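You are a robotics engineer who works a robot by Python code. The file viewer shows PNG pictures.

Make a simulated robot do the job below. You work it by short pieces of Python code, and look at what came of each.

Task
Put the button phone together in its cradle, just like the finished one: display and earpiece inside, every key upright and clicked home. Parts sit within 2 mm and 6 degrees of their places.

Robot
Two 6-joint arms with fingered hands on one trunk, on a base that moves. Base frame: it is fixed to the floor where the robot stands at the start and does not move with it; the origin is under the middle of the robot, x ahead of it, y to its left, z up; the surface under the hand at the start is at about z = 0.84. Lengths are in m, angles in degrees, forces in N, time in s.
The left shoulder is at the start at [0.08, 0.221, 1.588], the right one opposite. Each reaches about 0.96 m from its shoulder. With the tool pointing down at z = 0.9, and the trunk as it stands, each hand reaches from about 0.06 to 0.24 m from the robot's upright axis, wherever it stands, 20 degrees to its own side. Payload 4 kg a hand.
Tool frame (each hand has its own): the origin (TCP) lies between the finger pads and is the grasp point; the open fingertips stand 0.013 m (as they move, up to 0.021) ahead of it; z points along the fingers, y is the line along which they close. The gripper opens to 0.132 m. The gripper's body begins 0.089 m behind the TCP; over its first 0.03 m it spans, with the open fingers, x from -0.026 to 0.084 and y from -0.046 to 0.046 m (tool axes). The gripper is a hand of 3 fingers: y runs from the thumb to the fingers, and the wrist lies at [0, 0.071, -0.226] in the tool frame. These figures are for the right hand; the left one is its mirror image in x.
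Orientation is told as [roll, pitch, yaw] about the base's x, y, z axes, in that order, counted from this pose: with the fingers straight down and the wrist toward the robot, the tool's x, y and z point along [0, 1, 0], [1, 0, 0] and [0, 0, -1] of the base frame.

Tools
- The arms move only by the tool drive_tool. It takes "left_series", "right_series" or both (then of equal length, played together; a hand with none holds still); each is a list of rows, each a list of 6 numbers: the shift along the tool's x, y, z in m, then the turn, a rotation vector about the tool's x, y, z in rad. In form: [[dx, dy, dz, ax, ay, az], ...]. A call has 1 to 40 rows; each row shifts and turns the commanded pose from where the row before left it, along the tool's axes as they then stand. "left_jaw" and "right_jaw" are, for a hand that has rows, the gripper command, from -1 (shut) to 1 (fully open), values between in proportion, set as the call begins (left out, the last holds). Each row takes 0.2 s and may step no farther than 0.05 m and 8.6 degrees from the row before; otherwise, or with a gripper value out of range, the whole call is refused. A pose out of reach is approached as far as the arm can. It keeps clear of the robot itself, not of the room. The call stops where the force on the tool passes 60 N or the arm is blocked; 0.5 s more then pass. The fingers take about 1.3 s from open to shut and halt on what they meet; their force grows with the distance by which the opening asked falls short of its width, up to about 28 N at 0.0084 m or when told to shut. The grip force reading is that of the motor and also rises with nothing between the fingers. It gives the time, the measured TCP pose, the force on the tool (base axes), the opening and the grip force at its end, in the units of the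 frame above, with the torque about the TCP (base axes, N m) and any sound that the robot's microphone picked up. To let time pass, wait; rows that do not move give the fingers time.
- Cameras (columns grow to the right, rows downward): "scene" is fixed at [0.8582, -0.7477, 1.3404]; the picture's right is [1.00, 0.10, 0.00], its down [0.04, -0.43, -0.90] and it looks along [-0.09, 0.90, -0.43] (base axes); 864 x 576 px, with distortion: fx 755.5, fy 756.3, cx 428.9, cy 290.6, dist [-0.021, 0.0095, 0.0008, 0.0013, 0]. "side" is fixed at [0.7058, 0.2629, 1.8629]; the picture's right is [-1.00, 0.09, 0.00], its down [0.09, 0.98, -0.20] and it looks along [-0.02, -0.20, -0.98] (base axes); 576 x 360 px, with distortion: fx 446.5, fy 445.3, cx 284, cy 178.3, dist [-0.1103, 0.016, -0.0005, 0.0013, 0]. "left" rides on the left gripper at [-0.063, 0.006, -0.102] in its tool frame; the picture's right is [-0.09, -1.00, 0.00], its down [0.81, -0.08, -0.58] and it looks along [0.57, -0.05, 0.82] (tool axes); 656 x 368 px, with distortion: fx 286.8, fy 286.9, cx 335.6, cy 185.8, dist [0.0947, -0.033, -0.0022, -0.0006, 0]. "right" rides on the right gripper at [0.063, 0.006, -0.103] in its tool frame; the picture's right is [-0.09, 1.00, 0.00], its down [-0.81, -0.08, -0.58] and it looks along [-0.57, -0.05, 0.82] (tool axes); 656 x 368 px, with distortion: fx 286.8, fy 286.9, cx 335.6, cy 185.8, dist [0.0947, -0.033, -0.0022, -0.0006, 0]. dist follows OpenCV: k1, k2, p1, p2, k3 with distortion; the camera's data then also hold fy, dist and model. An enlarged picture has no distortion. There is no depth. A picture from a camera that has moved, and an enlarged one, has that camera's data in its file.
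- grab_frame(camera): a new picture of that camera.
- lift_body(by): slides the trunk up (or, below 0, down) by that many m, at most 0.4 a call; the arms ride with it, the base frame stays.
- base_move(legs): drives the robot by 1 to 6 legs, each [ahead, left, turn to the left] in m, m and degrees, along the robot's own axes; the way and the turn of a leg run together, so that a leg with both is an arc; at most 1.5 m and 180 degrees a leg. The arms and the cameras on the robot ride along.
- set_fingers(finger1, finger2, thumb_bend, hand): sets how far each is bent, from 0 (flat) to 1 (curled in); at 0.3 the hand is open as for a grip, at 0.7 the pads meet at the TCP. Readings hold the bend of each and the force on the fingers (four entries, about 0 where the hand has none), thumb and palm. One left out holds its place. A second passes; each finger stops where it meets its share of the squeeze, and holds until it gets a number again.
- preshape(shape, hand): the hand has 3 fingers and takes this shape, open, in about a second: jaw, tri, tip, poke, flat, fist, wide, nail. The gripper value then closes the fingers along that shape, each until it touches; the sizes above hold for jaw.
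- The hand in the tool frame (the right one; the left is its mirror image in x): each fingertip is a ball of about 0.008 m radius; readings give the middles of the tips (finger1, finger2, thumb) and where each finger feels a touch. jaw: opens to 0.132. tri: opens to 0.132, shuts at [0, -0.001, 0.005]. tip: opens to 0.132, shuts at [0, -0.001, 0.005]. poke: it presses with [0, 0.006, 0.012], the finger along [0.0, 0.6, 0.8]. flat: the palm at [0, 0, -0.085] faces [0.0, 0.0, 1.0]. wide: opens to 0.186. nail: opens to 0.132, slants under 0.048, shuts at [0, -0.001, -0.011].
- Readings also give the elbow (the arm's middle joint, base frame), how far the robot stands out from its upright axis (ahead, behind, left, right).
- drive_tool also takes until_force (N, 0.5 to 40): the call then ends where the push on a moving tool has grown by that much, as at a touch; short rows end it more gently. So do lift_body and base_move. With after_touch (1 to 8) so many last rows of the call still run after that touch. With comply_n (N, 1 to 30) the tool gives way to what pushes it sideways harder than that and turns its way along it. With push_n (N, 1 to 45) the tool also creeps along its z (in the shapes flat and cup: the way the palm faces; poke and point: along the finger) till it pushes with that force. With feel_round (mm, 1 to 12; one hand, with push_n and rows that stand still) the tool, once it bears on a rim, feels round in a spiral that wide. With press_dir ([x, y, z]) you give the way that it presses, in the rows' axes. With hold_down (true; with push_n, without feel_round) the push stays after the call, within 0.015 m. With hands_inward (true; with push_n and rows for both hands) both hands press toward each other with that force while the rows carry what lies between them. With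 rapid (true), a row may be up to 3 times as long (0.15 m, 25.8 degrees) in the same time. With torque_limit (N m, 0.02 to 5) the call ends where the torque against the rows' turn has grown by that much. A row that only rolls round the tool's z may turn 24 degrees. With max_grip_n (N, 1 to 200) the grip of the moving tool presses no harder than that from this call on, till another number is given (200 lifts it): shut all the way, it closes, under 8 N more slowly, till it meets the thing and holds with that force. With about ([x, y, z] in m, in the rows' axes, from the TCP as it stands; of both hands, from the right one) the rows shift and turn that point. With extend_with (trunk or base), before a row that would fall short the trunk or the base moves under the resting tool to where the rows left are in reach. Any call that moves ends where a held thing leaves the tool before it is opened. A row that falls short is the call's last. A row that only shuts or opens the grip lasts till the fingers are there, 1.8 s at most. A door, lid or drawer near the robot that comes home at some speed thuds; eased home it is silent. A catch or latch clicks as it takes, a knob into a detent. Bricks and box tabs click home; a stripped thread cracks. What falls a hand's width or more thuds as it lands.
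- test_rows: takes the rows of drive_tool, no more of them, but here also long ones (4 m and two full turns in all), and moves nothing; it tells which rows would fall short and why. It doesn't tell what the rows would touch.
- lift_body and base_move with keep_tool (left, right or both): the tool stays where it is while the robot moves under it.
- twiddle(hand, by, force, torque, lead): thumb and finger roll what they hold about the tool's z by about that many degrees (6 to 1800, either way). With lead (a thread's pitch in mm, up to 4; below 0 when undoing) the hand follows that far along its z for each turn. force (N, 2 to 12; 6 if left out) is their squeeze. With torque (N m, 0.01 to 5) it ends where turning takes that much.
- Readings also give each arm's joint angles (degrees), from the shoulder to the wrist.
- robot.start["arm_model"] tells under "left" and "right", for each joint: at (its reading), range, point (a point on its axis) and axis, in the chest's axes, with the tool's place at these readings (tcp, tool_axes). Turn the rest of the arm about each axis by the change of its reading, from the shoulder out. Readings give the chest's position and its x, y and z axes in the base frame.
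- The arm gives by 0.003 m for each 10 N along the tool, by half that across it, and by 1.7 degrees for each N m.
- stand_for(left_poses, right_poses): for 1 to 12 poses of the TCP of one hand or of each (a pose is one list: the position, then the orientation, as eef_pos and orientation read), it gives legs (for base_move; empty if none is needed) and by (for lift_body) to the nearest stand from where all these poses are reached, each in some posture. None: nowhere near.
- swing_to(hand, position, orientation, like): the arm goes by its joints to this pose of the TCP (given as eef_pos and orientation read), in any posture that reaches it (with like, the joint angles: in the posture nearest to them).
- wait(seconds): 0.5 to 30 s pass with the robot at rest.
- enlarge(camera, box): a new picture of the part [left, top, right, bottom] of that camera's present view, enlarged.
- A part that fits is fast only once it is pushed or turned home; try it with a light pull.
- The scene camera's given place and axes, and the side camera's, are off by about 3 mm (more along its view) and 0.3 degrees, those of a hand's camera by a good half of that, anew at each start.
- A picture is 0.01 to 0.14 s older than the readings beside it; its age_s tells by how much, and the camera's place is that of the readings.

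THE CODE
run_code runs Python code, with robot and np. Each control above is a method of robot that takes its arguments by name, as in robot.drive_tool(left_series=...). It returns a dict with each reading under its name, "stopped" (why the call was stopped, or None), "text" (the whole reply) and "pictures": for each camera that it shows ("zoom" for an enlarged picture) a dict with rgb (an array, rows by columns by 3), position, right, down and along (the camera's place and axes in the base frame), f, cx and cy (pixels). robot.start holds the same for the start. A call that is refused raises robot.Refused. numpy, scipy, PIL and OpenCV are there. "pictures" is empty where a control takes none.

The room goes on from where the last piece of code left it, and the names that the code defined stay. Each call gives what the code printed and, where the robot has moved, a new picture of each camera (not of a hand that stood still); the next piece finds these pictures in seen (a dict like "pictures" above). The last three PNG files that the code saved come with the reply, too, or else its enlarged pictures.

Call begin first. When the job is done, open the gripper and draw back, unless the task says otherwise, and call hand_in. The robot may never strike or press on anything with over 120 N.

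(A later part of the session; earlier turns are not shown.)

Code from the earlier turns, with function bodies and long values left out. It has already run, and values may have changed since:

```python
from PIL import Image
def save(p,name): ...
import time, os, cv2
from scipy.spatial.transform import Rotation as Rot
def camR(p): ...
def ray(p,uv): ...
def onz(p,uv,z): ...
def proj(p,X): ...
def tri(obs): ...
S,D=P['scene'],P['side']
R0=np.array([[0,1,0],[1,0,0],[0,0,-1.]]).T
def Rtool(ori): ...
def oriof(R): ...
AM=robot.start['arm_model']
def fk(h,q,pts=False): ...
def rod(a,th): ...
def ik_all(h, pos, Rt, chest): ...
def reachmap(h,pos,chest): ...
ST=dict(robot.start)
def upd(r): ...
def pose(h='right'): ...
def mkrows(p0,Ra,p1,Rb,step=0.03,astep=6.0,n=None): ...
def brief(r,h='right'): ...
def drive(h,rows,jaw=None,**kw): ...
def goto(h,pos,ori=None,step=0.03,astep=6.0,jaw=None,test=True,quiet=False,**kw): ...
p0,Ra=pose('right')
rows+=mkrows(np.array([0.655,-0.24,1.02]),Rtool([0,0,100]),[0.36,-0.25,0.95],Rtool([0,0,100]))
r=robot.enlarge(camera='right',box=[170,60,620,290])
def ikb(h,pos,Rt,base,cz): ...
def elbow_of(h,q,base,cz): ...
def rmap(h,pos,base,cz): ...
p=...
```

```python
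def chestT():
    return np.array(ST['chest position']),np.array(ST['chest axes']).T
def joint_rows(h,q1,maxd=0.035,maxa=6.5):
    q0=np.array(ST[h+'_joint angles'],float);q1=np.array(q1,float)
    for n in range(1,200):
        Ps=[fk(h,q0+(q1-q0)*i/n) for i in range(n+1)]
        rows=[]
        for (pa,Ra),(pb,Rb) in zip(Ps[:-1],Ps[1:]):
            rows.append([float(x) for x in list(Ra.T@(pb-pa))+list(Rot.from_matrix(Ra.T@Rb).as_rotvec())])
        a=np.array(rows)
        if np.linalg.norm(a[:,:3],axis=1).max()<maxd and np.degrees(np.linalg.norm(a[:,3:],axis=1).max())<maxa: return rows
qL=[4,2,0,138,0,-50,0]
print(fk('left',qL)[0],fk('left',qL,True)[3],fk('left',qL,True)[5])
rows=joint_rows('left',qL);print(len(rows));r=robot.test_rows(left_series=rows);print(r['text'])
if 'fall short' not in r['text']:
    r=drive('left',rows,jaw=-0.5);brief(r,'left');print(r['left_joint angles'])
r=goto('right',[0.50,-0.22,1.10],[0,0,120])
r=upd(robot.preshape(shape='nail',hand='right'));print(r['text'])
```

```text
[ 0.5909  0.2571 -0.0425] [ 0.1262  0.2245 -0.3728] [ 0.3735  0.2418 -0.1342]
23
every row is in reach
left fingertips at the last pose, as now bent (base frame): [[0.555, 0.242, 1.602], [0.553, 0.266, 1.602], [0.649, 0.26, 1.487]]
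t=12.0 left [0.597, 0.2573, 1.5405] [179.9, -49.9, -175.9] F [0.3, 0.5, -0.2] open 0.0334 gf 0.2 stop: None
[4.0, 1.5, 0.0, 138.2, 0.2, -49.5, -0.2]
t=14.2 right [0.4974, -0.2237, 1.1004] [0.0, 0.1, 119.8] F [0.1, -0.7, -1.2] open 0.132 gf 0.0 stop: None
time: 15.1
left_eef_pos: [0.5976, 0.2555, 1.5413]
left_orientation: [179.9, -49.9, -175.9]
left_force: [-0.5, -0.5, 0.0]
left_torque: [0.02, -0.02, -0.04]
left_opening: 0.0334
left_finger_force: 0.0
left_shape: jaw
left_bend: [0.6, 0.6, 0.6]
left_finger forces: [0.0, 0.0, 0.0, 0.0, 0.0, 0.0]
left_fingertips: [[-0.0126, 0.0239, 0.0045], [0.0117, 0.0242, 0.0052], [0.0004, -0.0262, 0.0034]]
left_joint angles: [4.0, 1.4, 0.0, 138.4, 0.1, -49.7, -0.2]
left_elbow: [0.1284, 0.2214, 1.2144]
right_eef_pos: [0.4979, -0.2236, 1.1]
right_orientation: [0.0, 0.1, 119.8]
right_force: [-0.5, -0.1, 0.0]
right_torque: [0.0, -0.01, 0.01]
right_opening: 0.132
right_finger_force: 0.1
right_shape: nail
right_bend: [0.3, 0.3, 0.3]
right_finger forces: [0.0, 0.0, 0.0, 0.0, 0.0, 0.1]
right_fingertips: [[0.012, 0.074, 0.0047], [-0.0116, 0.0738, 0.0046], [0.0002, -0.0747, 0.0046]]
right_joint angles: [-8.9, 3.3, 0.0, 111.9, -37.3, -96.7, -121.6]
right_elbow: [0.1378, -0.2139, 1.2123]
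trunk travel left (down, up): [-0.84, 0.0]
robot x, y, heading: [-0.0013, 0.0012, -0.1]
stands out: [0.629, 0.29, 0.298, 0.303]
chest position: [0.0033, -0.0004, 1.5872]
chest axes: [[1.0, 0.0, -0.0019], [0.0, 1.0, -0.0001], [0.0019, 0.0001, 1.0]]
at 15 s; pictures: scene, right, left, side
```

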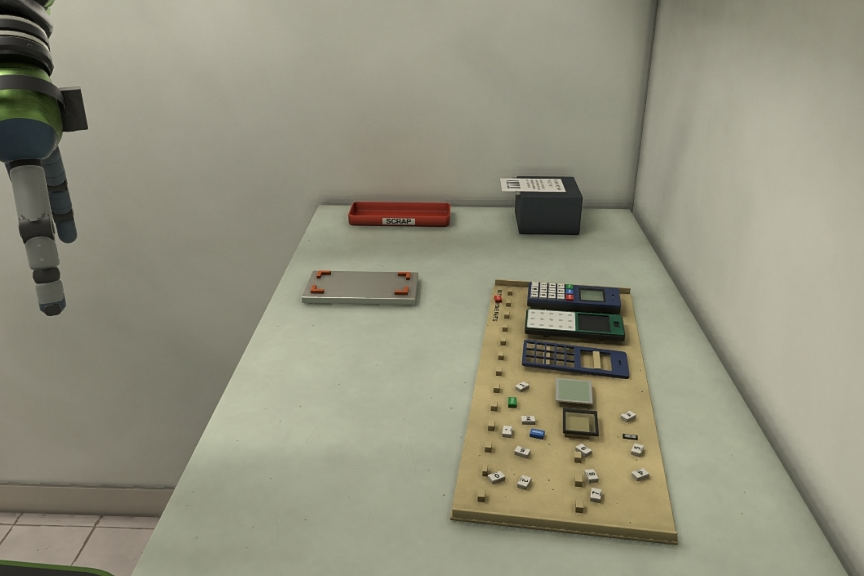

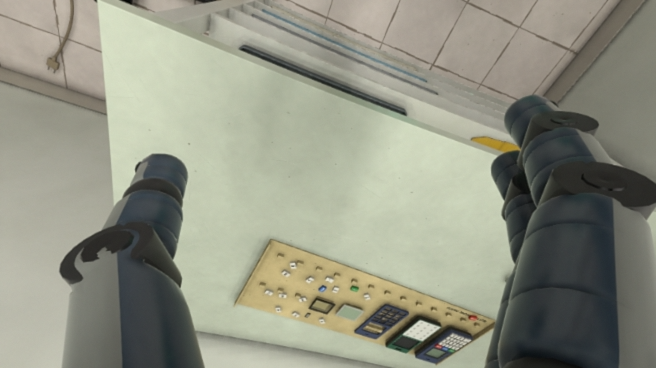

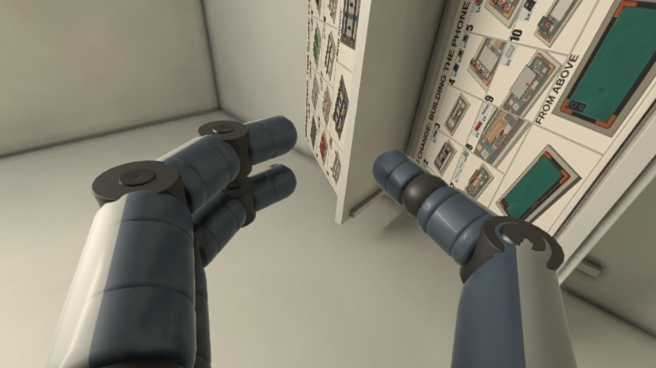

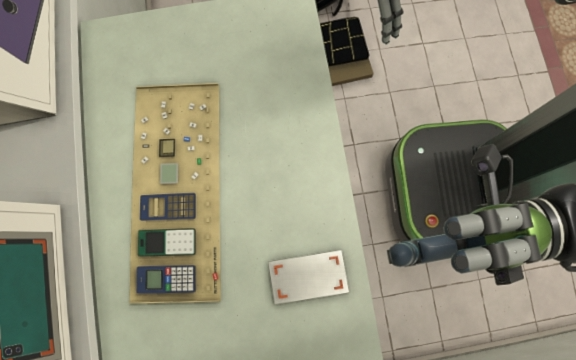

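```python
p=seen['left'];print({k:v for k,v in p.items() if k in('position','right','down','along')})
r=robot.enlarge(camera='left',box=[290,0,656,240]); save(r['pictures']['zoom'],'a.png')
r=robot.enlarge(camera='side',box=[0,0,200,360]); save(r['pictures']['zoom'],'b.png')
r=robot.enlarge(camera='right',box=[215,220,515,368]); save(r['pictures']['zoom'],'c.png')
```

```text
{'position': array([0.5186, 0.1882, 1.479 ]), 'right': array([ 0.6456, -0.0478, -0.7621]), 'down': array([-0.446 ,  0.7866, -0.4271]), 'along': array([0.6199, 0.6156, 0.4866])}
at 15 s; pictures: a.png, b.png, c.png
```

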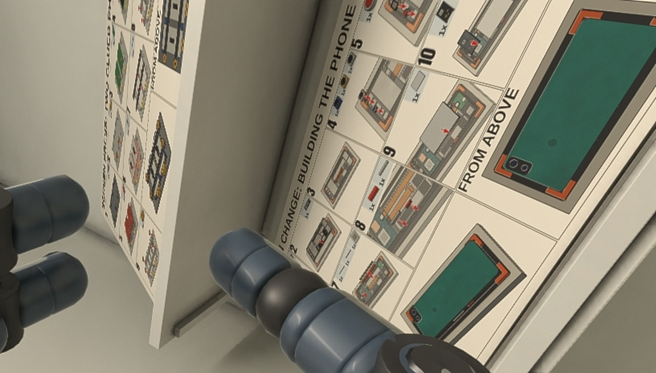

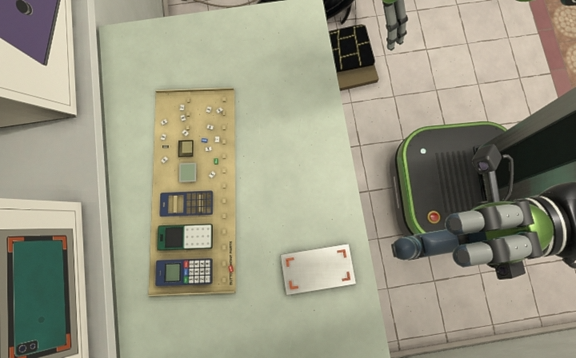

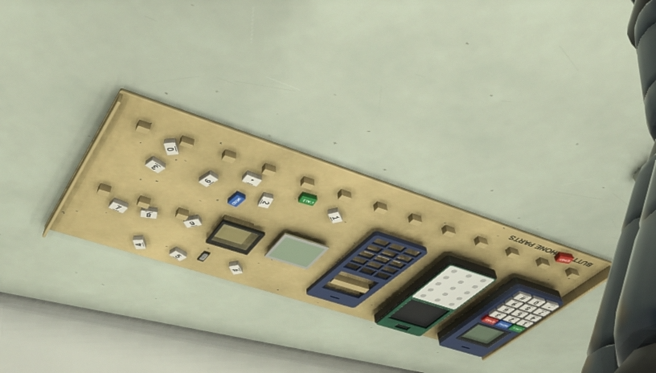

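```python
pL0=seen['left']
qsave=list(ST['left_joint angles'])
p0,Ra=pose('left');w=np.array([0,0.071,-0.226]);W=p0+Ra@w
Rb=Rot.from_euler('z',-55,degrees=True).as_matrix()@Rot.from_euler('y',15,degrees=True).as_matrix()@Ra
p1=W-Rb@w
print(p1,oriof(Rb))
rows=mkrows(p0,Ra,p1,Rb);r=robot.test_rows(left_series=rows);print(r['text'])
if 'fall short' not in r['text']:
    r=drive('left',rows,jaw=1);brief(r,'left')
```

```text
[0.5264 0.0571 1.4817] [177.4051 -64.8424 131.2192]
every row is in reach
left fingertips at the last pose, as now bent (base frame): [[0.513, 0.055, 1.506], [0.532, 0.07, 1.507], [0.536, 0.047, 1.461]]
t=18.1 left [0.5269, 0.0577, 1.4815] [177.0, -64.8, 131.5] F [0.1, 0.2, -0.8] open 0.1315 gf 0.1 stop: None
at 18 s; pictures: scene, left, side
```

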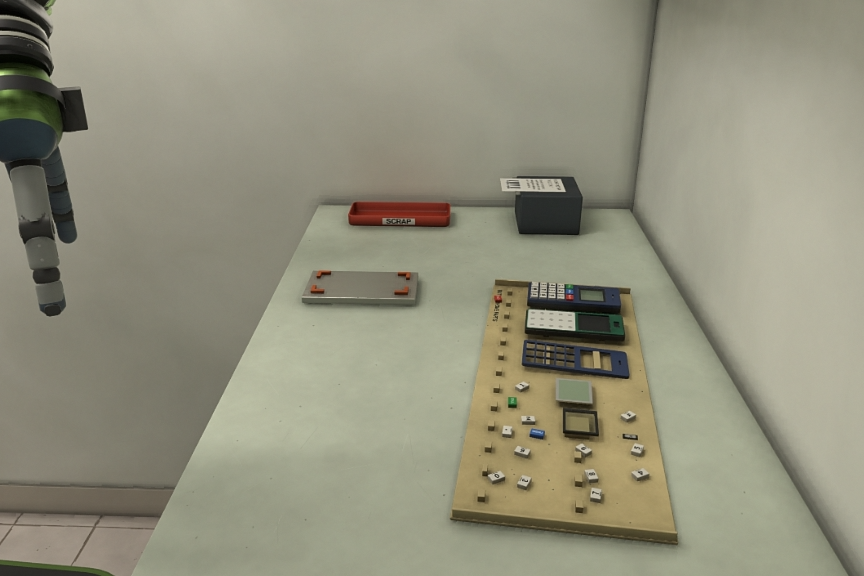

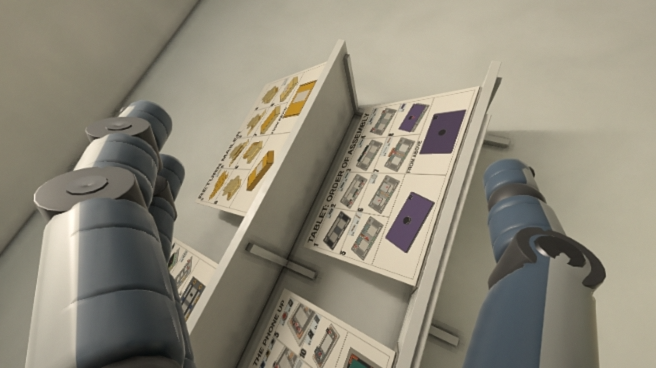

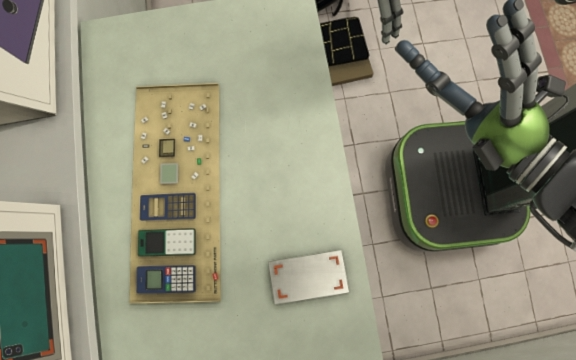

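```python
print(tri([(seen['left'],(416,287)),(seen['side'],(56,110))]))
print(tri([(seen['left'],(481,86)),(seen['side'],(50,0))]))
rows=joint_rows('left',[4,-8,0,138,0,-50,0]);r=robot.test_rows(left_series=rows);print(r['text'])
if 'fall short' not in r['text']:
    r=drive('left',rows,jaw=-0.5);brief(r,'left');print(r['left_joint angles'])
r=upd(robot.base_move(legs=[[0.10,0.22,3.5]]));print(r['text'])
```

```text
(array([0.9346, 0.0775, 1.4243]), [0.79, 0.79])
(array([ 0.9114, -0.1728,  1.4033]), [102.87, 102.87])
every row is in reach
left fingertips at the last pose, as now bent (base frame): [[0.553, 0.242, 1.519], [0.552, 0.265, 1.519], [0.625, 0.258, 1.389]]
t=20.9 left [0.5839, 0.2558, 1.4512] [179.9, -60.3, -176.2] F [0.1, 0.3, 0.3] open 0.0331 gf 0.0 stop: None
[4.2, -8.0, 0.0, 138.0, 0.6, -50.2, -0.5]
time: 23.6
left_eef_pos: [0.658, 0.5136, 1.4511]
left_orientation: [179.9, -60.2, -172.5]
left_force: [0.6, 0.3, 0.0]
left_torque: [0.01, 0.01, 0.03]
left_opening: 0.0331
left_finger_force: 0.1
left_shape: jaw
left_bend: [0.6, 0.6, 0.6]
left_finger forces: [0.1, 0.0, 0.1, 0.0, 0.0, 0.0]
left_fingertips: [[-0.0115, 0.0248, 0.0056], [0.0128, 0.023, 0.0046], [-0.0002, -0.0247, 0.0044]]
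left_joint angles: [4.2, -8.0, 0.0, 138.0, 0.5, -50.2, -0.4]
left_elbow: [0.1433, 0.4446, 1.2116]
right_eef_pos: [0.6026, 0.0309, 1.1]
right_orientation: [0.0, 0.1, 123.2]
right_force: [0.6, -0.6, 0.4]
right_torque: [0.01, -0.02, 0.03]
right_opening: 0.132
right_finger_force: 0.0
right_shape: nail
right_bend: [0.3, 0.3, 0.3]
right_finger forces: [0.1, 0.0, 0.0, 0.0, 0.0, 0.1]
right_fingertips: [[0.012, 0.074, 0.0047], [-0.0116, 0.0738, 0.0046], [0.0002, -0.0747, 0.0046]]
right_joint angles: [-8.9, 3.3, 0.0, 111.9, -37.3, -96.7, -121.6]
right_elbow: [0.245, 0.0233, 1.2163]
trunk travel left (down, up): [-0.84, 0.0]
robot x, y, heading: [0.0923, 0.2218, 3.8]
stands out: [0.612, 0.29, 0.297, 0.304]
chest position: [0.0954, 0.2228, 1.587]
chest axes: [[0.9981, 0.0622, -0.0011], [-0.0622, 0.9981, 0.0007], [0.0012, -0.0006, 1.0]]
at 24 s; pictures: scene, right, left, side
```

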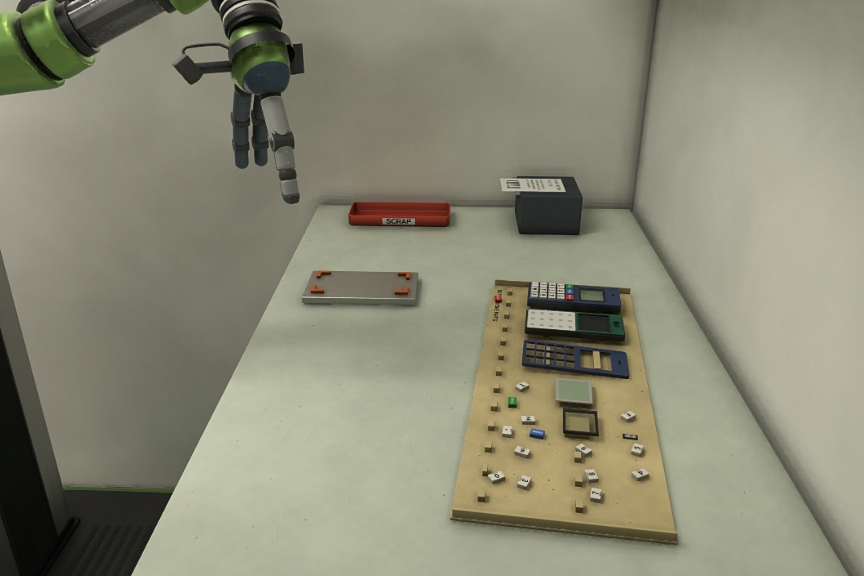

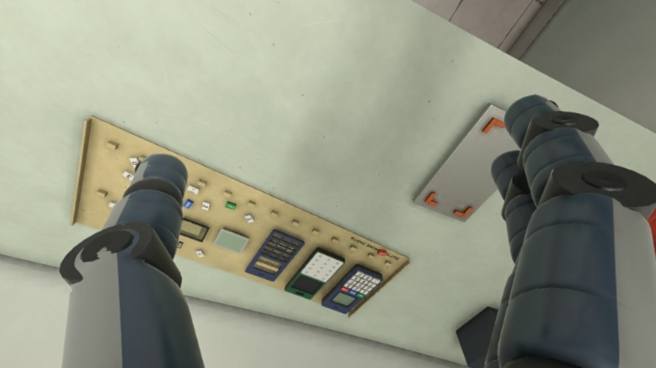

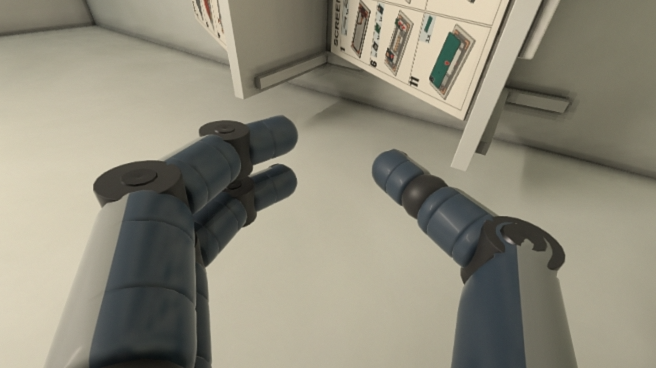

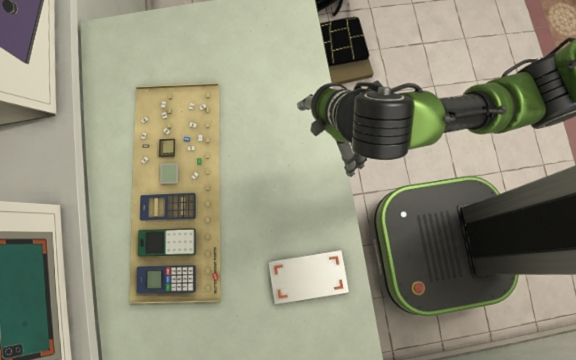

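```python
r=upd(robot.base_move(legs=[[0.12,-0.005,0]]));brief(r);print(r['robot x, y, heading'],r['chest position'])
def base(): return tuple(ST['robot x, y, heading'])
def cz(): return ST['chest position'][2]
for j in (0,-0.3,-0.5,-0.65,-0.8,-0.9,-1.0):
    r=drive('right',[[0]*6]*5,jaw=j)
    print(j,r['right_opening'],r['right_fingertips'],r['right_bend'],r['right_finger_force'])
    if j in(-0.65,-0.8,-1.0):
        z=robot.enlarge(camera='right',box=[226,100,446,260]);save(z['pictures']['zoom'],'n%d.png'%(-j*100))
```

```text
t=25.8 right [0.7243, 0.0347, 1.1002] [0.0, 0.1, 123.2] F [-0.2, 0.4, -0.6] open 0.132 gf 0.1 stop: None
[0.211, 0.2269, 3.5] [0.2146, 0.2266, 1.587]
0 0.0666 [[0.0122, 0.0408, 0.0008], [-0.0121, 0.0412, 0.0023], [0.0003, -0.0429, -0.0001]] [0.5, 0.5, 0.48] 0.1
-0.3 0.0459 [[0.0129, 0.0312, -0.0107], [-0.0115, 0.0313, -0.0114], [0.0004, -0.0327, -0.0124]] [0.6, 0.6, 0.48] 0.0
-0.5 0.0334 [[0.0117, 0.0243, -0.0109], [-0.0125, 0.0245, -0.0114], [-0.0008, -0.0262, -0.0124]] [0.65, 0.65, 0.48] 0.1
-0.65 0.0235 [[0.012, 0.02, -0.0114], [-0.0121, 0.0192, -0.011], [0.0004, -0.0214, -0.012]] [0.68, 0.68, 0.48] 0.1
-0.8 0.0134 [[0.0121, 0.0155, -0.0107], [-0.0121, 0.0147, -0.0113], [0.001, -0.0164, -0.0119]] [0.71, 0.71, 0.52] 0.0
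-0.9 0.0066 [[0.0128, 0.0106, -0.0111], [-0.0115, 0.0116, -0.0105], [-0.0005, -0.0121, -0.0122]] [0.73, 0.73, 0.55] 0.1
-1.0 0.0 [[0.0125, 0.0016, -0.012], [-0.0116, 0.0019, -0.0125], [-0.0001, -0.0012, -0.0147]] [0.77, 0.77, 0.63] 27.8
at 39 s; pictures: scene, right, left, side, n65.png, n80.png, n100.png
```

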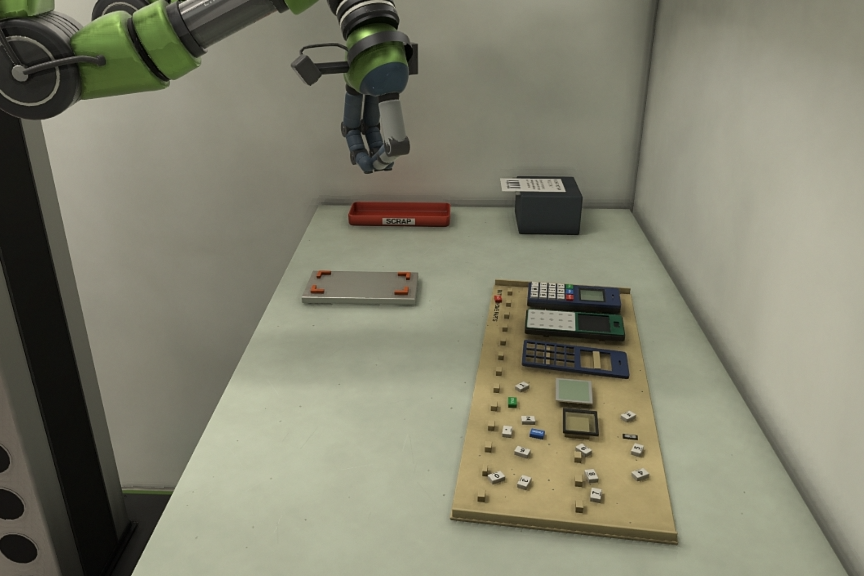

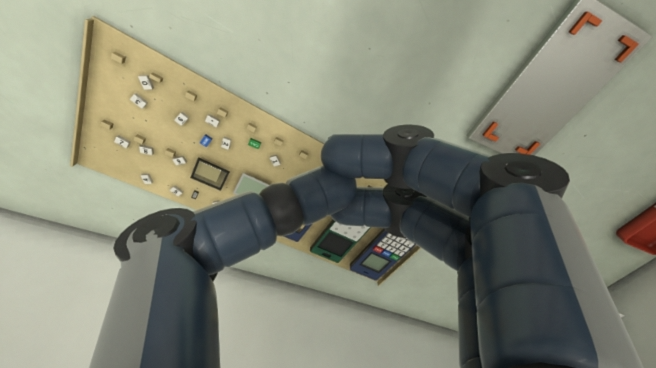

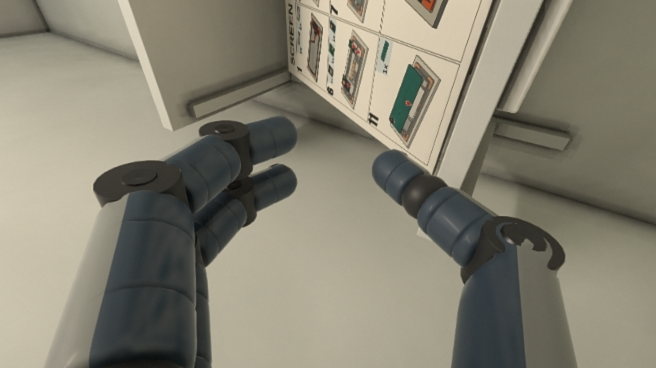

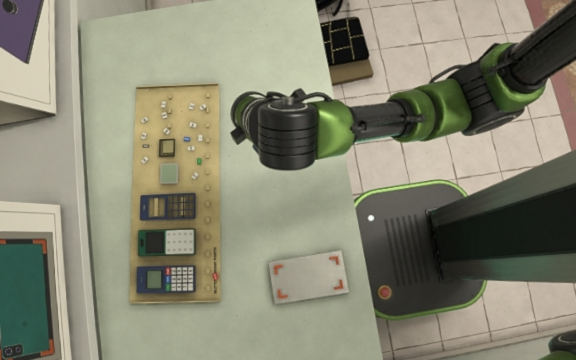

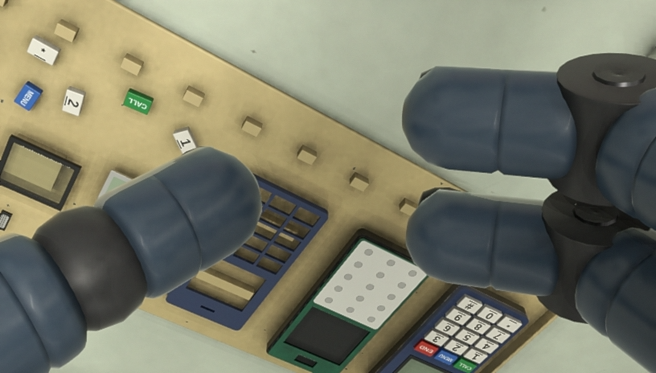

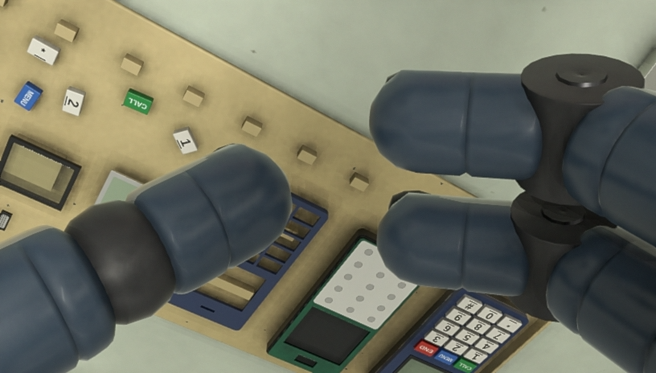

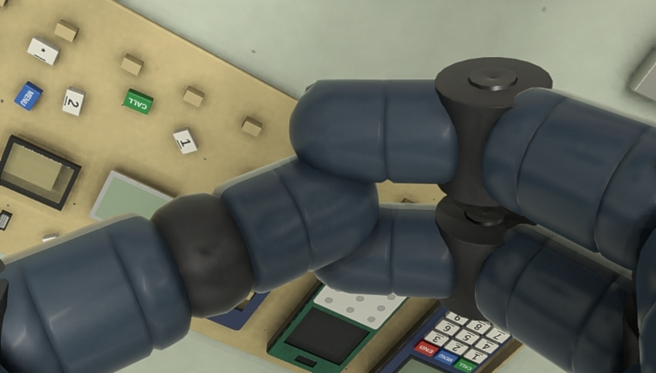

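```python
import heapq
def Rzs(yaw):
    a=np.radians(yaw);c,s=np.cos(a),np.sin(a);z=0*a
    return np.stack([np.stack([c,-s,z],-1),np.stack([s,c,z],-1),np.stack([z,z,z+1],-1)],-2)
def margin(pos,Rt,czv,full=False):
    # right arm; arrays broadcast. returns smallest margin (deg-like)
    bx,by,bh=base();Rz=Rzs(np.array(bh))
    Rl=Rz.T@Rt;pl=(np.array(pos,float)-np.array([bx,by,0]))@Rz
    W=pl+Rl@np.array([0,0.0707,-0.2256])
    dx=W[...,0]-0.078-0.004;dy=W[...,1]+0.2208;dz=W[...,2]+0.003-czv
    dx,dy,dz=np.broadcast_arrays(dx,dy,dz)
    r=np.hypot(dx,dy);L=np.hypot(r,dz);l1,l2=0.3769,0.3441
    az=np.arctan2(dy,dx);Lc=np.minimum(L,l1+l2-1e-5)
    a1=np.arctan2(dz,r)-np.arccos(np.clip((l1*l1+Lc*Lc-l2*l2)/(2*l1*Lc),-1,1))
    bend=np.pi-np.arccos(np.clip((l1*l1+l2*l2-Lc*Lc)/(2*l1*l2),-1,1))
    ph=a1+bend+np.radians(4.9)   # forearm axis is offset from the elbow-wrist line
    ph=a1+bend+np.radians(6.35)
    f=np.stack([np.cos(az)*np.cos(ph),np.sin(az)*np.cos(ph),np.sin(ph)],-1)
    d=np.stack([np.cos(az)*np.sin(ph),np.sin(az)*np.sin(ph),-np.cos(ph)],-1)
    hd=np.broadcast_to(Rl@np.array([0,-0.6428,0.766]),f.shape);tx=np.broadcast_to(Rl[...,:,0],f.shape)
    c=(hd*f).sum(-1);j6=np.degrees(np.arccos(np.clip(c,-1,1)))
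    b=hd-c[...,None]*f;b=b/np.linalg.norm(b,axis=-1,keepdims=True)
    j5=np.degrees(np.arccos(np.clip((b*d).sum(-1),-1,1)))
    n=np.cross(f,b);j7=np.degrees(np.arccos(np.clip((n*tx).sum(-1),-1,1)))
    ez=czv+l1*np.sin(a1);ex=bx+0.078+l1*np.cos(a1)*np.cos(az)
    m=np.minimum.reduce([115-j6,j6-8,164-j5,172-j7,np.where(L>l1+l2,-20-(L-l1-l2)*500,np.degrees(bend)-14),140-np.degrees(bend),np.where(ex>0.42,(ez-0.94)*500,99)])
    if full: return m,dict(az=np.degrees(az),bend=np.degrees(bend),j5=j5,j6=j6,j7=j7,ez=ez,ex=ex)
    return m
p,R=pose();print(margin(p,R,cz(),True),ST['right_joint angles'],ST['right_elbow'])
m=AM['right'];e,w_=np.array(m['point'][3]),np.array(m['point'][5]);v=w_-e
print(np.degrees(np.arcsin(v[2]/np.linalg.norm(v))),np.degrees(np.arcsin(m['axis'][4][2])),np.linalg.norm(v),np.linalg.norm(e-m['point'][1]))
print(np.array(m['tool_axes'])@np.array(m['axis'][6]),np.array(m['tool_axes'])@(w_-m['tcp']))
```

```text
(np.float64(18.052806988697597), {'az': np.float64(8.808676784856587), 'bend': np.float64(99.44380581167542), 'j5': np.float64(37.319313230487), 'j6': np.float64(96.9471930113024), 'j7': np.float64(121.78786184485676), 'ez': np.float64(1.2162140101096366), 'ex': np.float64(0.35132325992559355)}) [-8.9, 3.2, 0.0, 112.2, -37.3, -96.8, -121.7] [0.3641, 0.0221, 1.2172]
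-20.093410381437746 -13.75673087505376 0.34405303370265455 0.3768626938289329
[ 0.     -0.6428  0.7661] [-0.0001  0.0707 -0.2256]
at 39 s; pictures: none, as the robot has not moved
```

```python
def yaw_now(): return ST['right_orientation'][2]%360
def Rdown(yaw): return Rzs(np.array(yaw,float))@R0
def plan(way,yaw1,cz1=None,minm=2.5):
    p0,_=pose();y0=yaw_now();c0=cz()
    pts=[p0]
    for w in way:
        w=np.array(w,float);n=max(1,int(np.ceil(np.linalg.norm(w-pts[-1])/0.025)));a=pts[-1]
        pts+=[a+(w-a)*(i+1)/n for i in range(n)]
    pts=np.array(pts)
    czs=sorted(set([c0]+([cz1] if cz1 else [])+[c for c in np.arange(1.18,1.59,0.04) if abs(c-c0)>0.015 and (not cz1 or abs(c-cz1)>0.015)]))
    if cz1 and abs(cz1-c0)<0.012: czs=[c for c in czs if c!=cz1 or c==c0];cz1=c0
    czs=np.array(czs);k0=int(np.argmin(abs(czs-c0)))
    best=None
    d=(yaw1-y0+180)%360-180
    for dy in (d,d-360*np.sign(d if d else 1)):
        n=max(1,int(np.ceil(abs(dy)/5.5)));st=dy/n
        if abs(st)<2.5: ys=np.array([y0,y0+dy]);j0,j1=0,1
        else:
            ex=8;ys=y0+st*np.arange(-ex,n+ex+1);j0,j1=ex,n+ex
        M=margin(pts[:,None,None,:],Rdown(ys)[None,:,None],czs[None,None,:])
        ok=M>minm;ok[0,j0,k0]=True
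        pq=[(0,(0,j0,k0,0),None)];done={}
        goal=None
        while pq:
            c,s,pr=heapq.heappop(pq)
            if s in done: continue
            done[s]=pr;i,j,k,md=s
            if i==len(pts)-1 and j==j1 and (cz1 is None or abs(czs[k]-cz1)<1e-6): goal=s;break
            for di,dj,dk in((1,0,0),(1,1,0),(1,-1,0),(0,1,0),(0,-1,0),(0,0,1),(0,0,-1)):
                a,b,e=i+di,j+dj,k+dk
                if a>=len(pts) or not(0<=b<len(ys)) or not(0<=e<len(czs)) or not ok[a,b,e]: continue
                cc=c+1+max(0,15-M[a,b,e])*0.08+(8 if dk and md==0 else 0)+(1.0 if dk else 0)
                t=(a,b,e,1 if dk else 0)
                if t not in done: heapq.heappush(pq,(cc,t,s))
        if goal:
            path=[];s=goal
            while s: path.append((pts[s[0]],ys[s[1]],czs[s[2]]));s=done[s]
            if best is None or c<best[0]: best=(c,path[::-1])
        if best and best[0]<70: break
    return best[1] if best else None
def set_trunk(c):
    while abs(c-cz())>0.008:
        by=float(np.clip(c-cz(),-0.39,0.39));by=min(by,ST['trunk travel left (down, up)'][1])
        if abs(by)<0.004:break
        r=upd(robot.lift_body(by=by,keep_tool='right'))
        if r['stopped']: print('trunk stop',r['stopped']);raise RuntimeError('trunk')
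def run_path(path,verbose=True):
    segs=[];cur=[]
    i=1;log=[]
    while i<len(path):
        if path[i][2]!=path[i-1][2]:
            while i+1<len(path) and path[i+1][2]!=path[i][2]: i+=1
            set_trunk(path[i][2]);log.append('trunk %.2f'%cz());i+=1
        else:
            rows=[];p,R=pose()
            while i<len(path) and path[i][2]==path[i-1][2]:
                Rb=Rdown(path[i][1]);rows+=mkrows(p,R,path[i][0],Rb,0.045,8);p,R=path[i][0],Rb;i+=1
            for a in range(0,len(rows),40):
                r=drive('right',rows[a:a+40])
                if r['stopped'] or any('short' in k for k in r): print(r['text']);raise RuntimeError('move')
            log.append('%d rows'%len(rows))
    if verbose: print(log,ST['right_eef_pos'],ST['right_orientation'],ST['right_joint angles'])
def best_cz(pos,yaw,up=0.06):
    czs=np.arange(1.18,1.585,0.01)
    M=np.minimum(margin(np.array(pos),Rdown(yaw),czs),margin(np.array(pos)+[0,0,up],Rdown(yaw),czs))
    sc=np.minimum(M,14)-np.abs(czs-cz())*8
    k=np.argmax(sc);return float(czs[k]),float(M[k])
HUB=np.array([0.76,0.12,0.95])
def travel(pos,yaw,cz1=None,zs=0.93):
    p0,_=pose();pos=np.array(pos,float)
    up=lambda p:np.array([p[0],p[1],max(p[2],zs)])
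    for way in([up(p0),up(pos),pos],[up(p0),HUB,up(pos),pos]):
        way=[w for i,w in enumerate(way) if np.linalg.norm(w-([p0]+way)[i])>1e-4] or [pos]
        path=plan(way,yaw,cz1)
        if path: return run_path(path)
    raise RuntimeError('no path')
drive('right',[[0]*6]*3,jaw=-0.85)
travel([0.78,-0.12,1.0],188,1.5)
```

```text
Traceback (most recent call last):
  File "code16", line 78, in <module>
    travel([0.78,-0.12,1.0],188,1.5)
    ~~~~~~^^^^^^^^^^^^^^^^^^^^^^^^^^
  File "code16", line 76, in travel
    raise RuntimeError('no path')
RuntimeError: no path
at 42 s; pictures: scene, right, side
```

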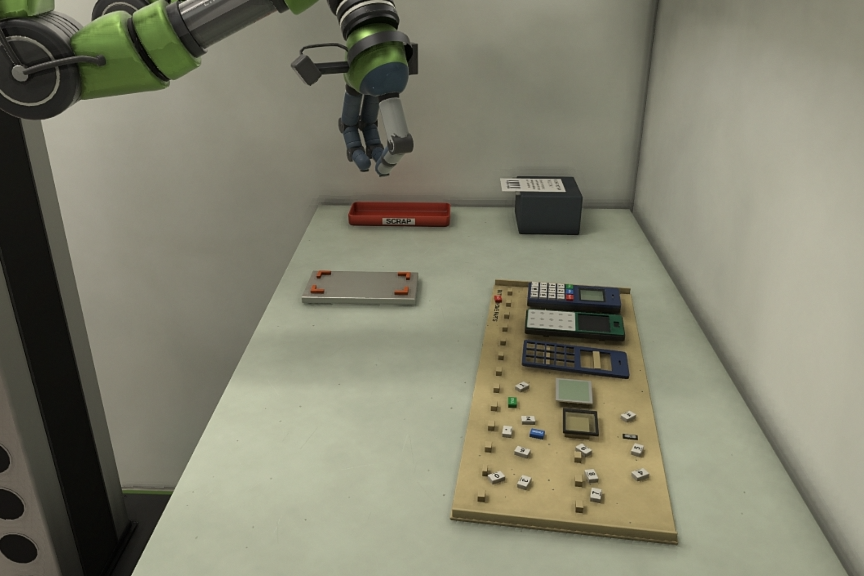

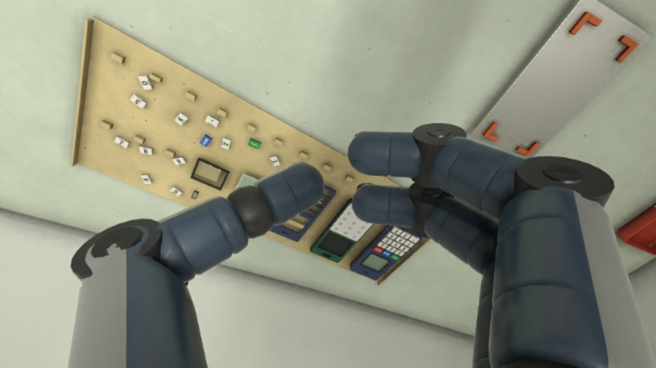

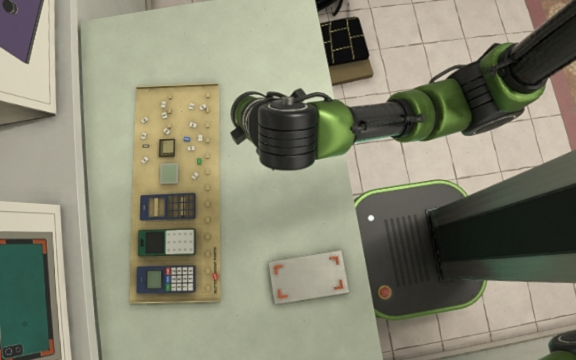

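```python
ys=np.arange(-90,91,5.)
for z in(0.88,0.90,0.93,0.96):
    best=[]
    for x in np.arange(0.55,0.95,0.01):
        for y in (0.0,0.1,0.2,0.3):
            for c in np.arange(1.3,1.59,0.02):
                best.append((margin(np.array([x,y,z]),Rdown(ys),c).min(),x,y,c))
    best.sort(reverse=True);print(z,np.round(best[:4],2).tolist())
```

```text
0.88 [[8.53, 0.66, 0.3, 1.58], [8.21, 0.72, 0.2, 1.58], [8.02, 0.76, 0.0, 1.58], [7.69, 0.75, 0.1, 1.58]]
0.9 [[6.59, 0.78, 0.0, 1.58], [6.33, 0.74, 0.2, 1.58], [6.13, 0.68, 0.3, 1.58], [6.11, 0.77, 0.1, 1.58]]
0.93 [[4.84, 0.8, 0.1, 1.58], [4.5, 0.77, 0.2, 1.58], [3.66, 0.81, 0.0, 1.58], [3.2, 0.72, 0.3, 1.58]]
0.96 [[2.4, 0.83, 0.0, 1.58], [1.46, 0.82, 0.1, 1.58], [1.33, 0.74, 0.3, 1.58], [1.03, 0.81, 0.2, 1.56]]
at 42 s; pictures: none, as the robot has not moved
```

```python
HUB=np.array([0.77,0.10,0.90])
travel([0.78,-0.12,1.0],188,1.5)
p0,Ra=pose();tip=p0+Ra@[0,0,-0.01]
d=np.array(S['position'])-tip;d/=np.linalg.norm(d)
yv=np.cross([0,0,-1.],d);yv/=np.linalg.norm(yv);Rb=np.array([d,yv,np.cross(d,yv)]).T
print(oriof(Rb),margin(p0,Rb,cz(),True))
```

```text
['37 rows', 'trunk 1.50', '17 rows'] [0.7769, -0.1173, 0.9994] [-0.1, 0.1, -172.0] [22.8, 7.9, 0.0, 103.7, 17.8, -75.4, 153.9]
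[  27.5089    0.     -172.6498] (np.float64(13.610570295176274), {'az': np.float64(-8.595215941226487), 'bend': np.float64(94.32882885861781), 'j5': np.float64(13.394328297733361), 'j6': np.float64(63.30997504488542), 'j7': np.float64(158.38942970482373), 'ez': np.float64(1.128975057860944), 'ex': np.float64(0.3409150976950244)})
at 56 s; pictures: scene, right, left, side
```

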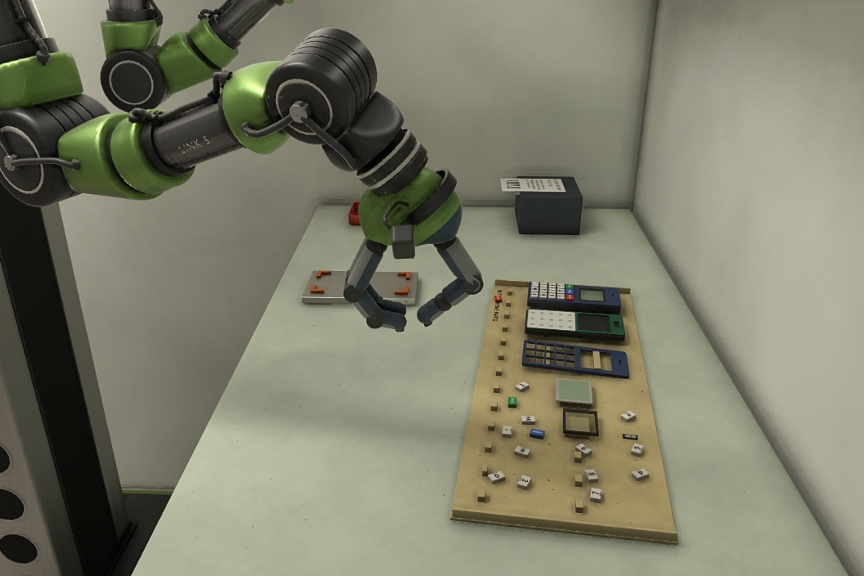

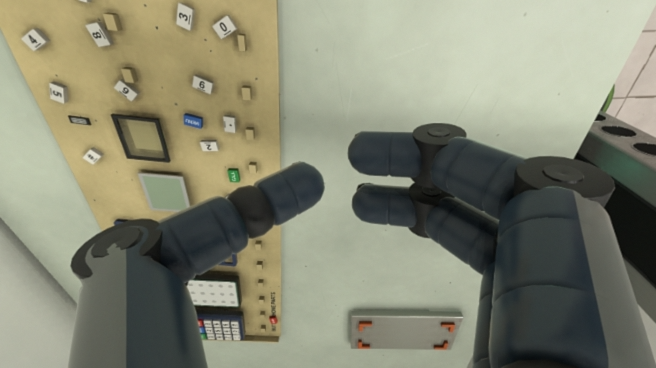

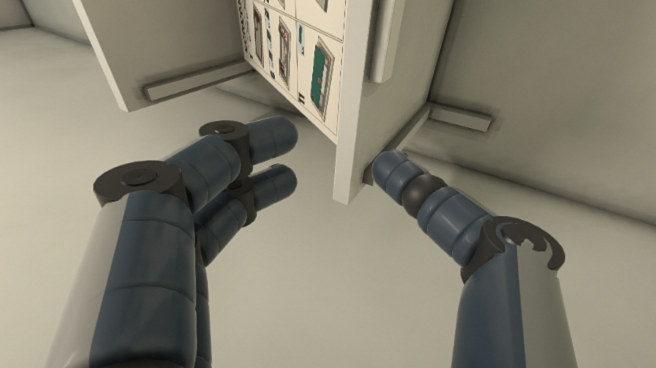

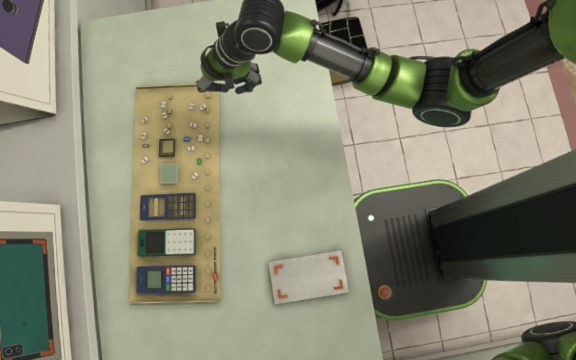

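```python
goto('right',p0,Rb)
def zoom(cam,X,half,asp=None):
    # enlarged picture round world point X ; half = half width in px of the plain picture
    g=robot.grab_frame(camera=cam)['pictures'][cam]
    u,v=proj(g,X)[0];H,W=g['rgb'].shape[:2];hh=half*H/W
    u=np.clip(u,half,W-half);v=np.clip(v,hh,H-hh)
    return robot.enlarge(camera=cam,box=[float(u-half),float(v-hh),float(u+half),float(v+hh)])['pictures']['zoom']
def draw_tips(z,name):
    im=z['rgb'].copy();p,R=pose()
    for t in ST['right_fingertips']:
        X=p+R@np.array(t);u=proj(z,X)[0];rr=z['f']*0.008/np.linalg.norm(X-z['position'])
        cv2.circle(im,(int(u[0]),int(u[1])),int(rr),(255,0,0),1)
    u=proj(z,p)[0];cv2.drawMarker(im,(int(u[0]),int(u[1])),(255,255,0))
    Image.fromarray(im).save(name)
p,R=pose();z=zoom('scene',p+R@[0,0,-0.02],60);draw_tips(z,'a.png');print(ST['right_fingertips'],z['f'],np.linalg.norm(p-z['position']))
upd(robot.preshape(shape='tip',hand='right'));r=drive('right',[[0]*6]*7,jaw=-0.85);print(r['right_fingertips'],r['right_opening'])
z=zoom('scene',p+R@[0,0,-0.02],60);draw_tips(z,'b.png')
r=upd(robot.preshape(shape='poke',hand='right'));r=drive('right',[[0]*6]*3);print(r['right_fingertips'],r['right_opening'])
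z=zoom('scene',p+R@[0,0,-0.02],70);draw_tips(z,'c.png')
```

```text
t=57.8 right [0.7797, -0.1184, 0.9997] [27.8, 0.0, -172.5] F [0.6, 0.0, -0.6] open 0.0098 gf 0.1 stop: None
[[0.012, 0.0129, -0.0109], [-0.0114, 0.0129, -0.0104], [0.0001, -0.0138, -0.0117]] 5436.8 0.7199008473394096
[[0.0114, 0.0134, 0.0056], [-0.0118, 0.0129, 0.0046], [0.0004, -0.0141, 0.0042]] 0.0103
[[0.0119, 0.0145, -0.0213], [-0.0122, 0.0137, -0.0206], [0.0002, 0.0273, -0.0132]] 0.0001
at 65 s; pictures: scene, right, side, a.png, b.png, c.png
```

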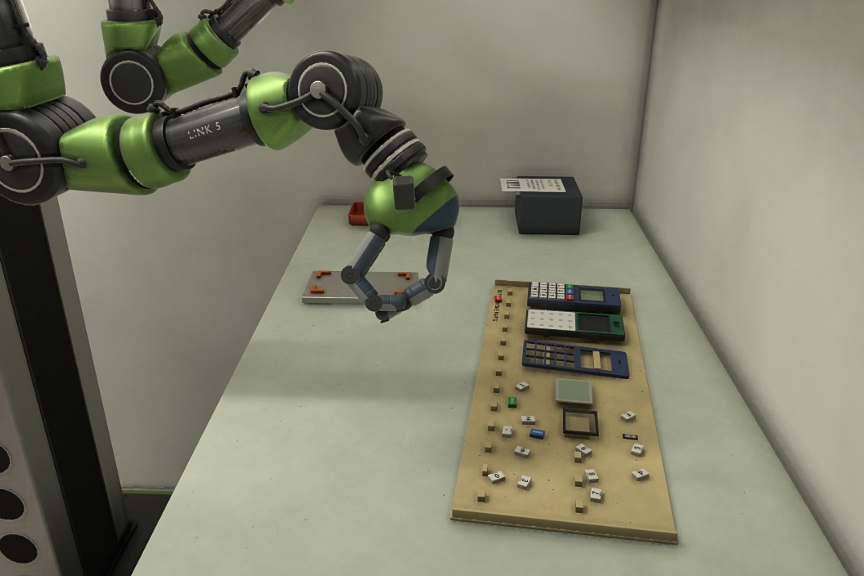

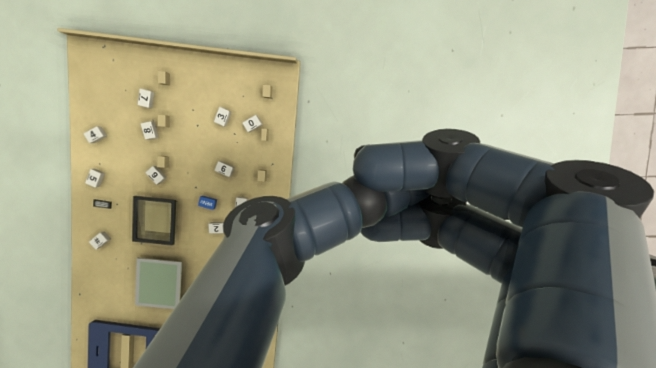

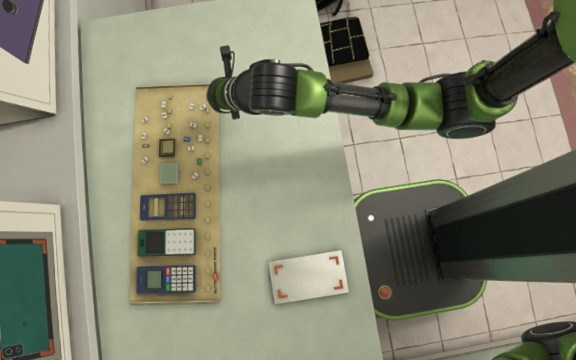

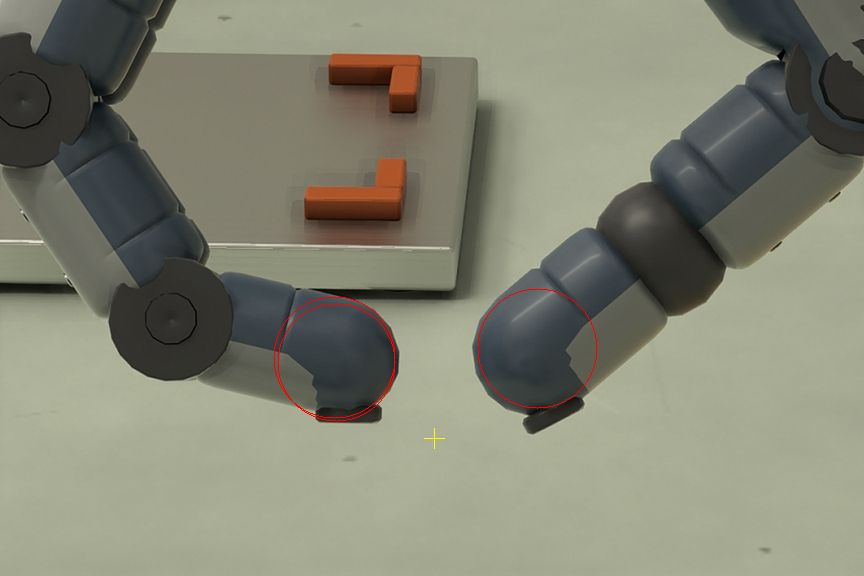

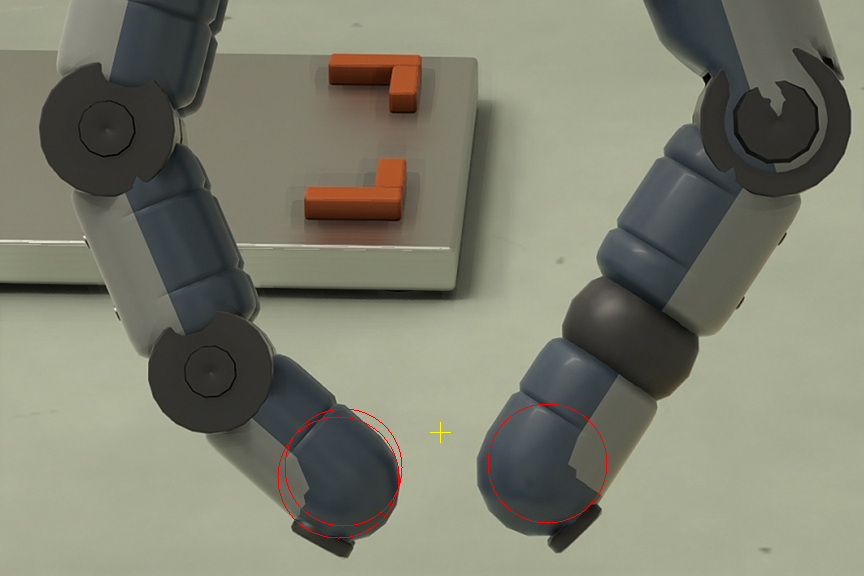

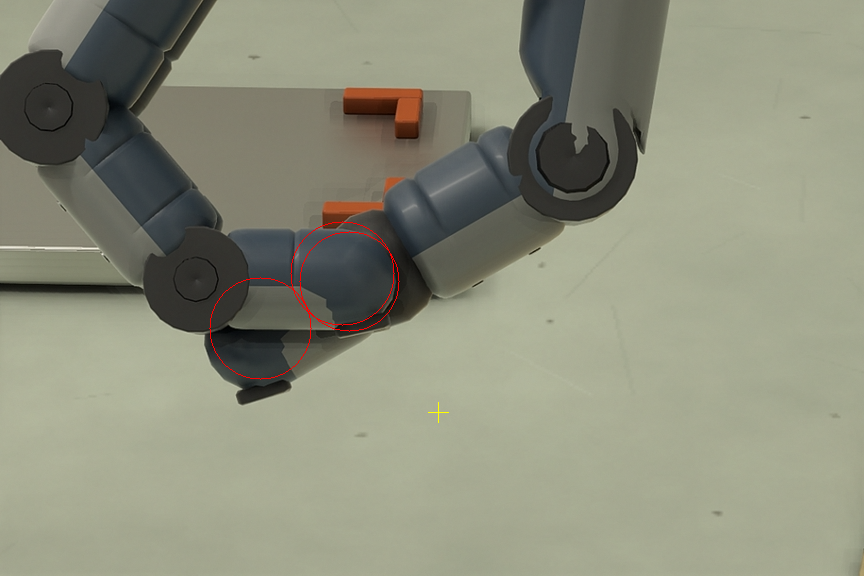

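```python
upd(robot.preshape(shape='jaw',hand='right'));drive('right',[[0]*6]*5,jaw=1)
goto('right',pose()[0],[0,0,188])
VIEWS=[]
def snap(X=None,half=110,tag='',cam='right'):
    g=robot.grab_frame(camera=cam);upd(g) if 'right_eef_pos' in g else None
    g=g['pictures'][cam];g['tag']=tag;g['tcp']=pose()
    if X is None: return g
    u,v=proj(g,X)[0];H,W=g['rgb'].shape[:2];hh=half*H/W
    u=np.clip(u,half,W-half);v=np.clip(v,hh,H-hh)
    z=robot.enlarge(camera=cam,box=[float(u-half),float(v-hh),float(u+half),float(v+hh)])['pictures']['zoom']
    z['tag']=tag;z['tcp']=pose();z['plain']=g
    return z
def look(X,yaw,zt=0.905,half=110,tag='',off=0.0):
    X=np.array(X,float);R=Rdown(yaw)
    h=zt+0.103-X[2]
    pos=X-R@np.array([0.063-h*0.695+off,0.006-h*0.05,0]);pos[2]=zt
    c,m=best_cz(pos,yaw,0.0)
    if m<3: raise RuntimeError('unreachable %s %s'%(pos,m))
    travel(pos,yaw,c,zs=zt)
    robot.wait(seconds=0.5)
    z=snap(X,half,tag);VIEWS.append(z);return z
z=look([0.945,0.255,0.865],200,half=150,tag='fin');save(z,'a.png')
z=look([0.95,0.175,0.862],200,half=150,tag='body');save(z,'b.png')
z=look([0.95,0.10,0.855],200,half=150,tag='cover');save(z,'c.png')
```

```text
t=68.3 right [0.7801, -0.1204, 1.0008] [0.1, 0.3, -172.2] F [-0.2, 0.2, 0.6] open 0.1318 gf 0.1 stop: None
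Traceback (most recent call last):
  File "code20", line 22, in <module>
    z=look([0.945,0.255,0.865],200,half=150,tag='fin');save(z,'a.png')
  File "code20", line 18, in look
    if m<3: raise RuntimeError('unreachable %s %s'%(pos,m))
            ^^^^^^^^^^^^^^^^^^^^^^^^^^^^^^^^^^^^^^^^^^^^^^^
RuntimeError: unreachable [0.9564 0.2204 0.905 ] -3.8282339212481133
at 68 s; pictures: scene, right, side
```

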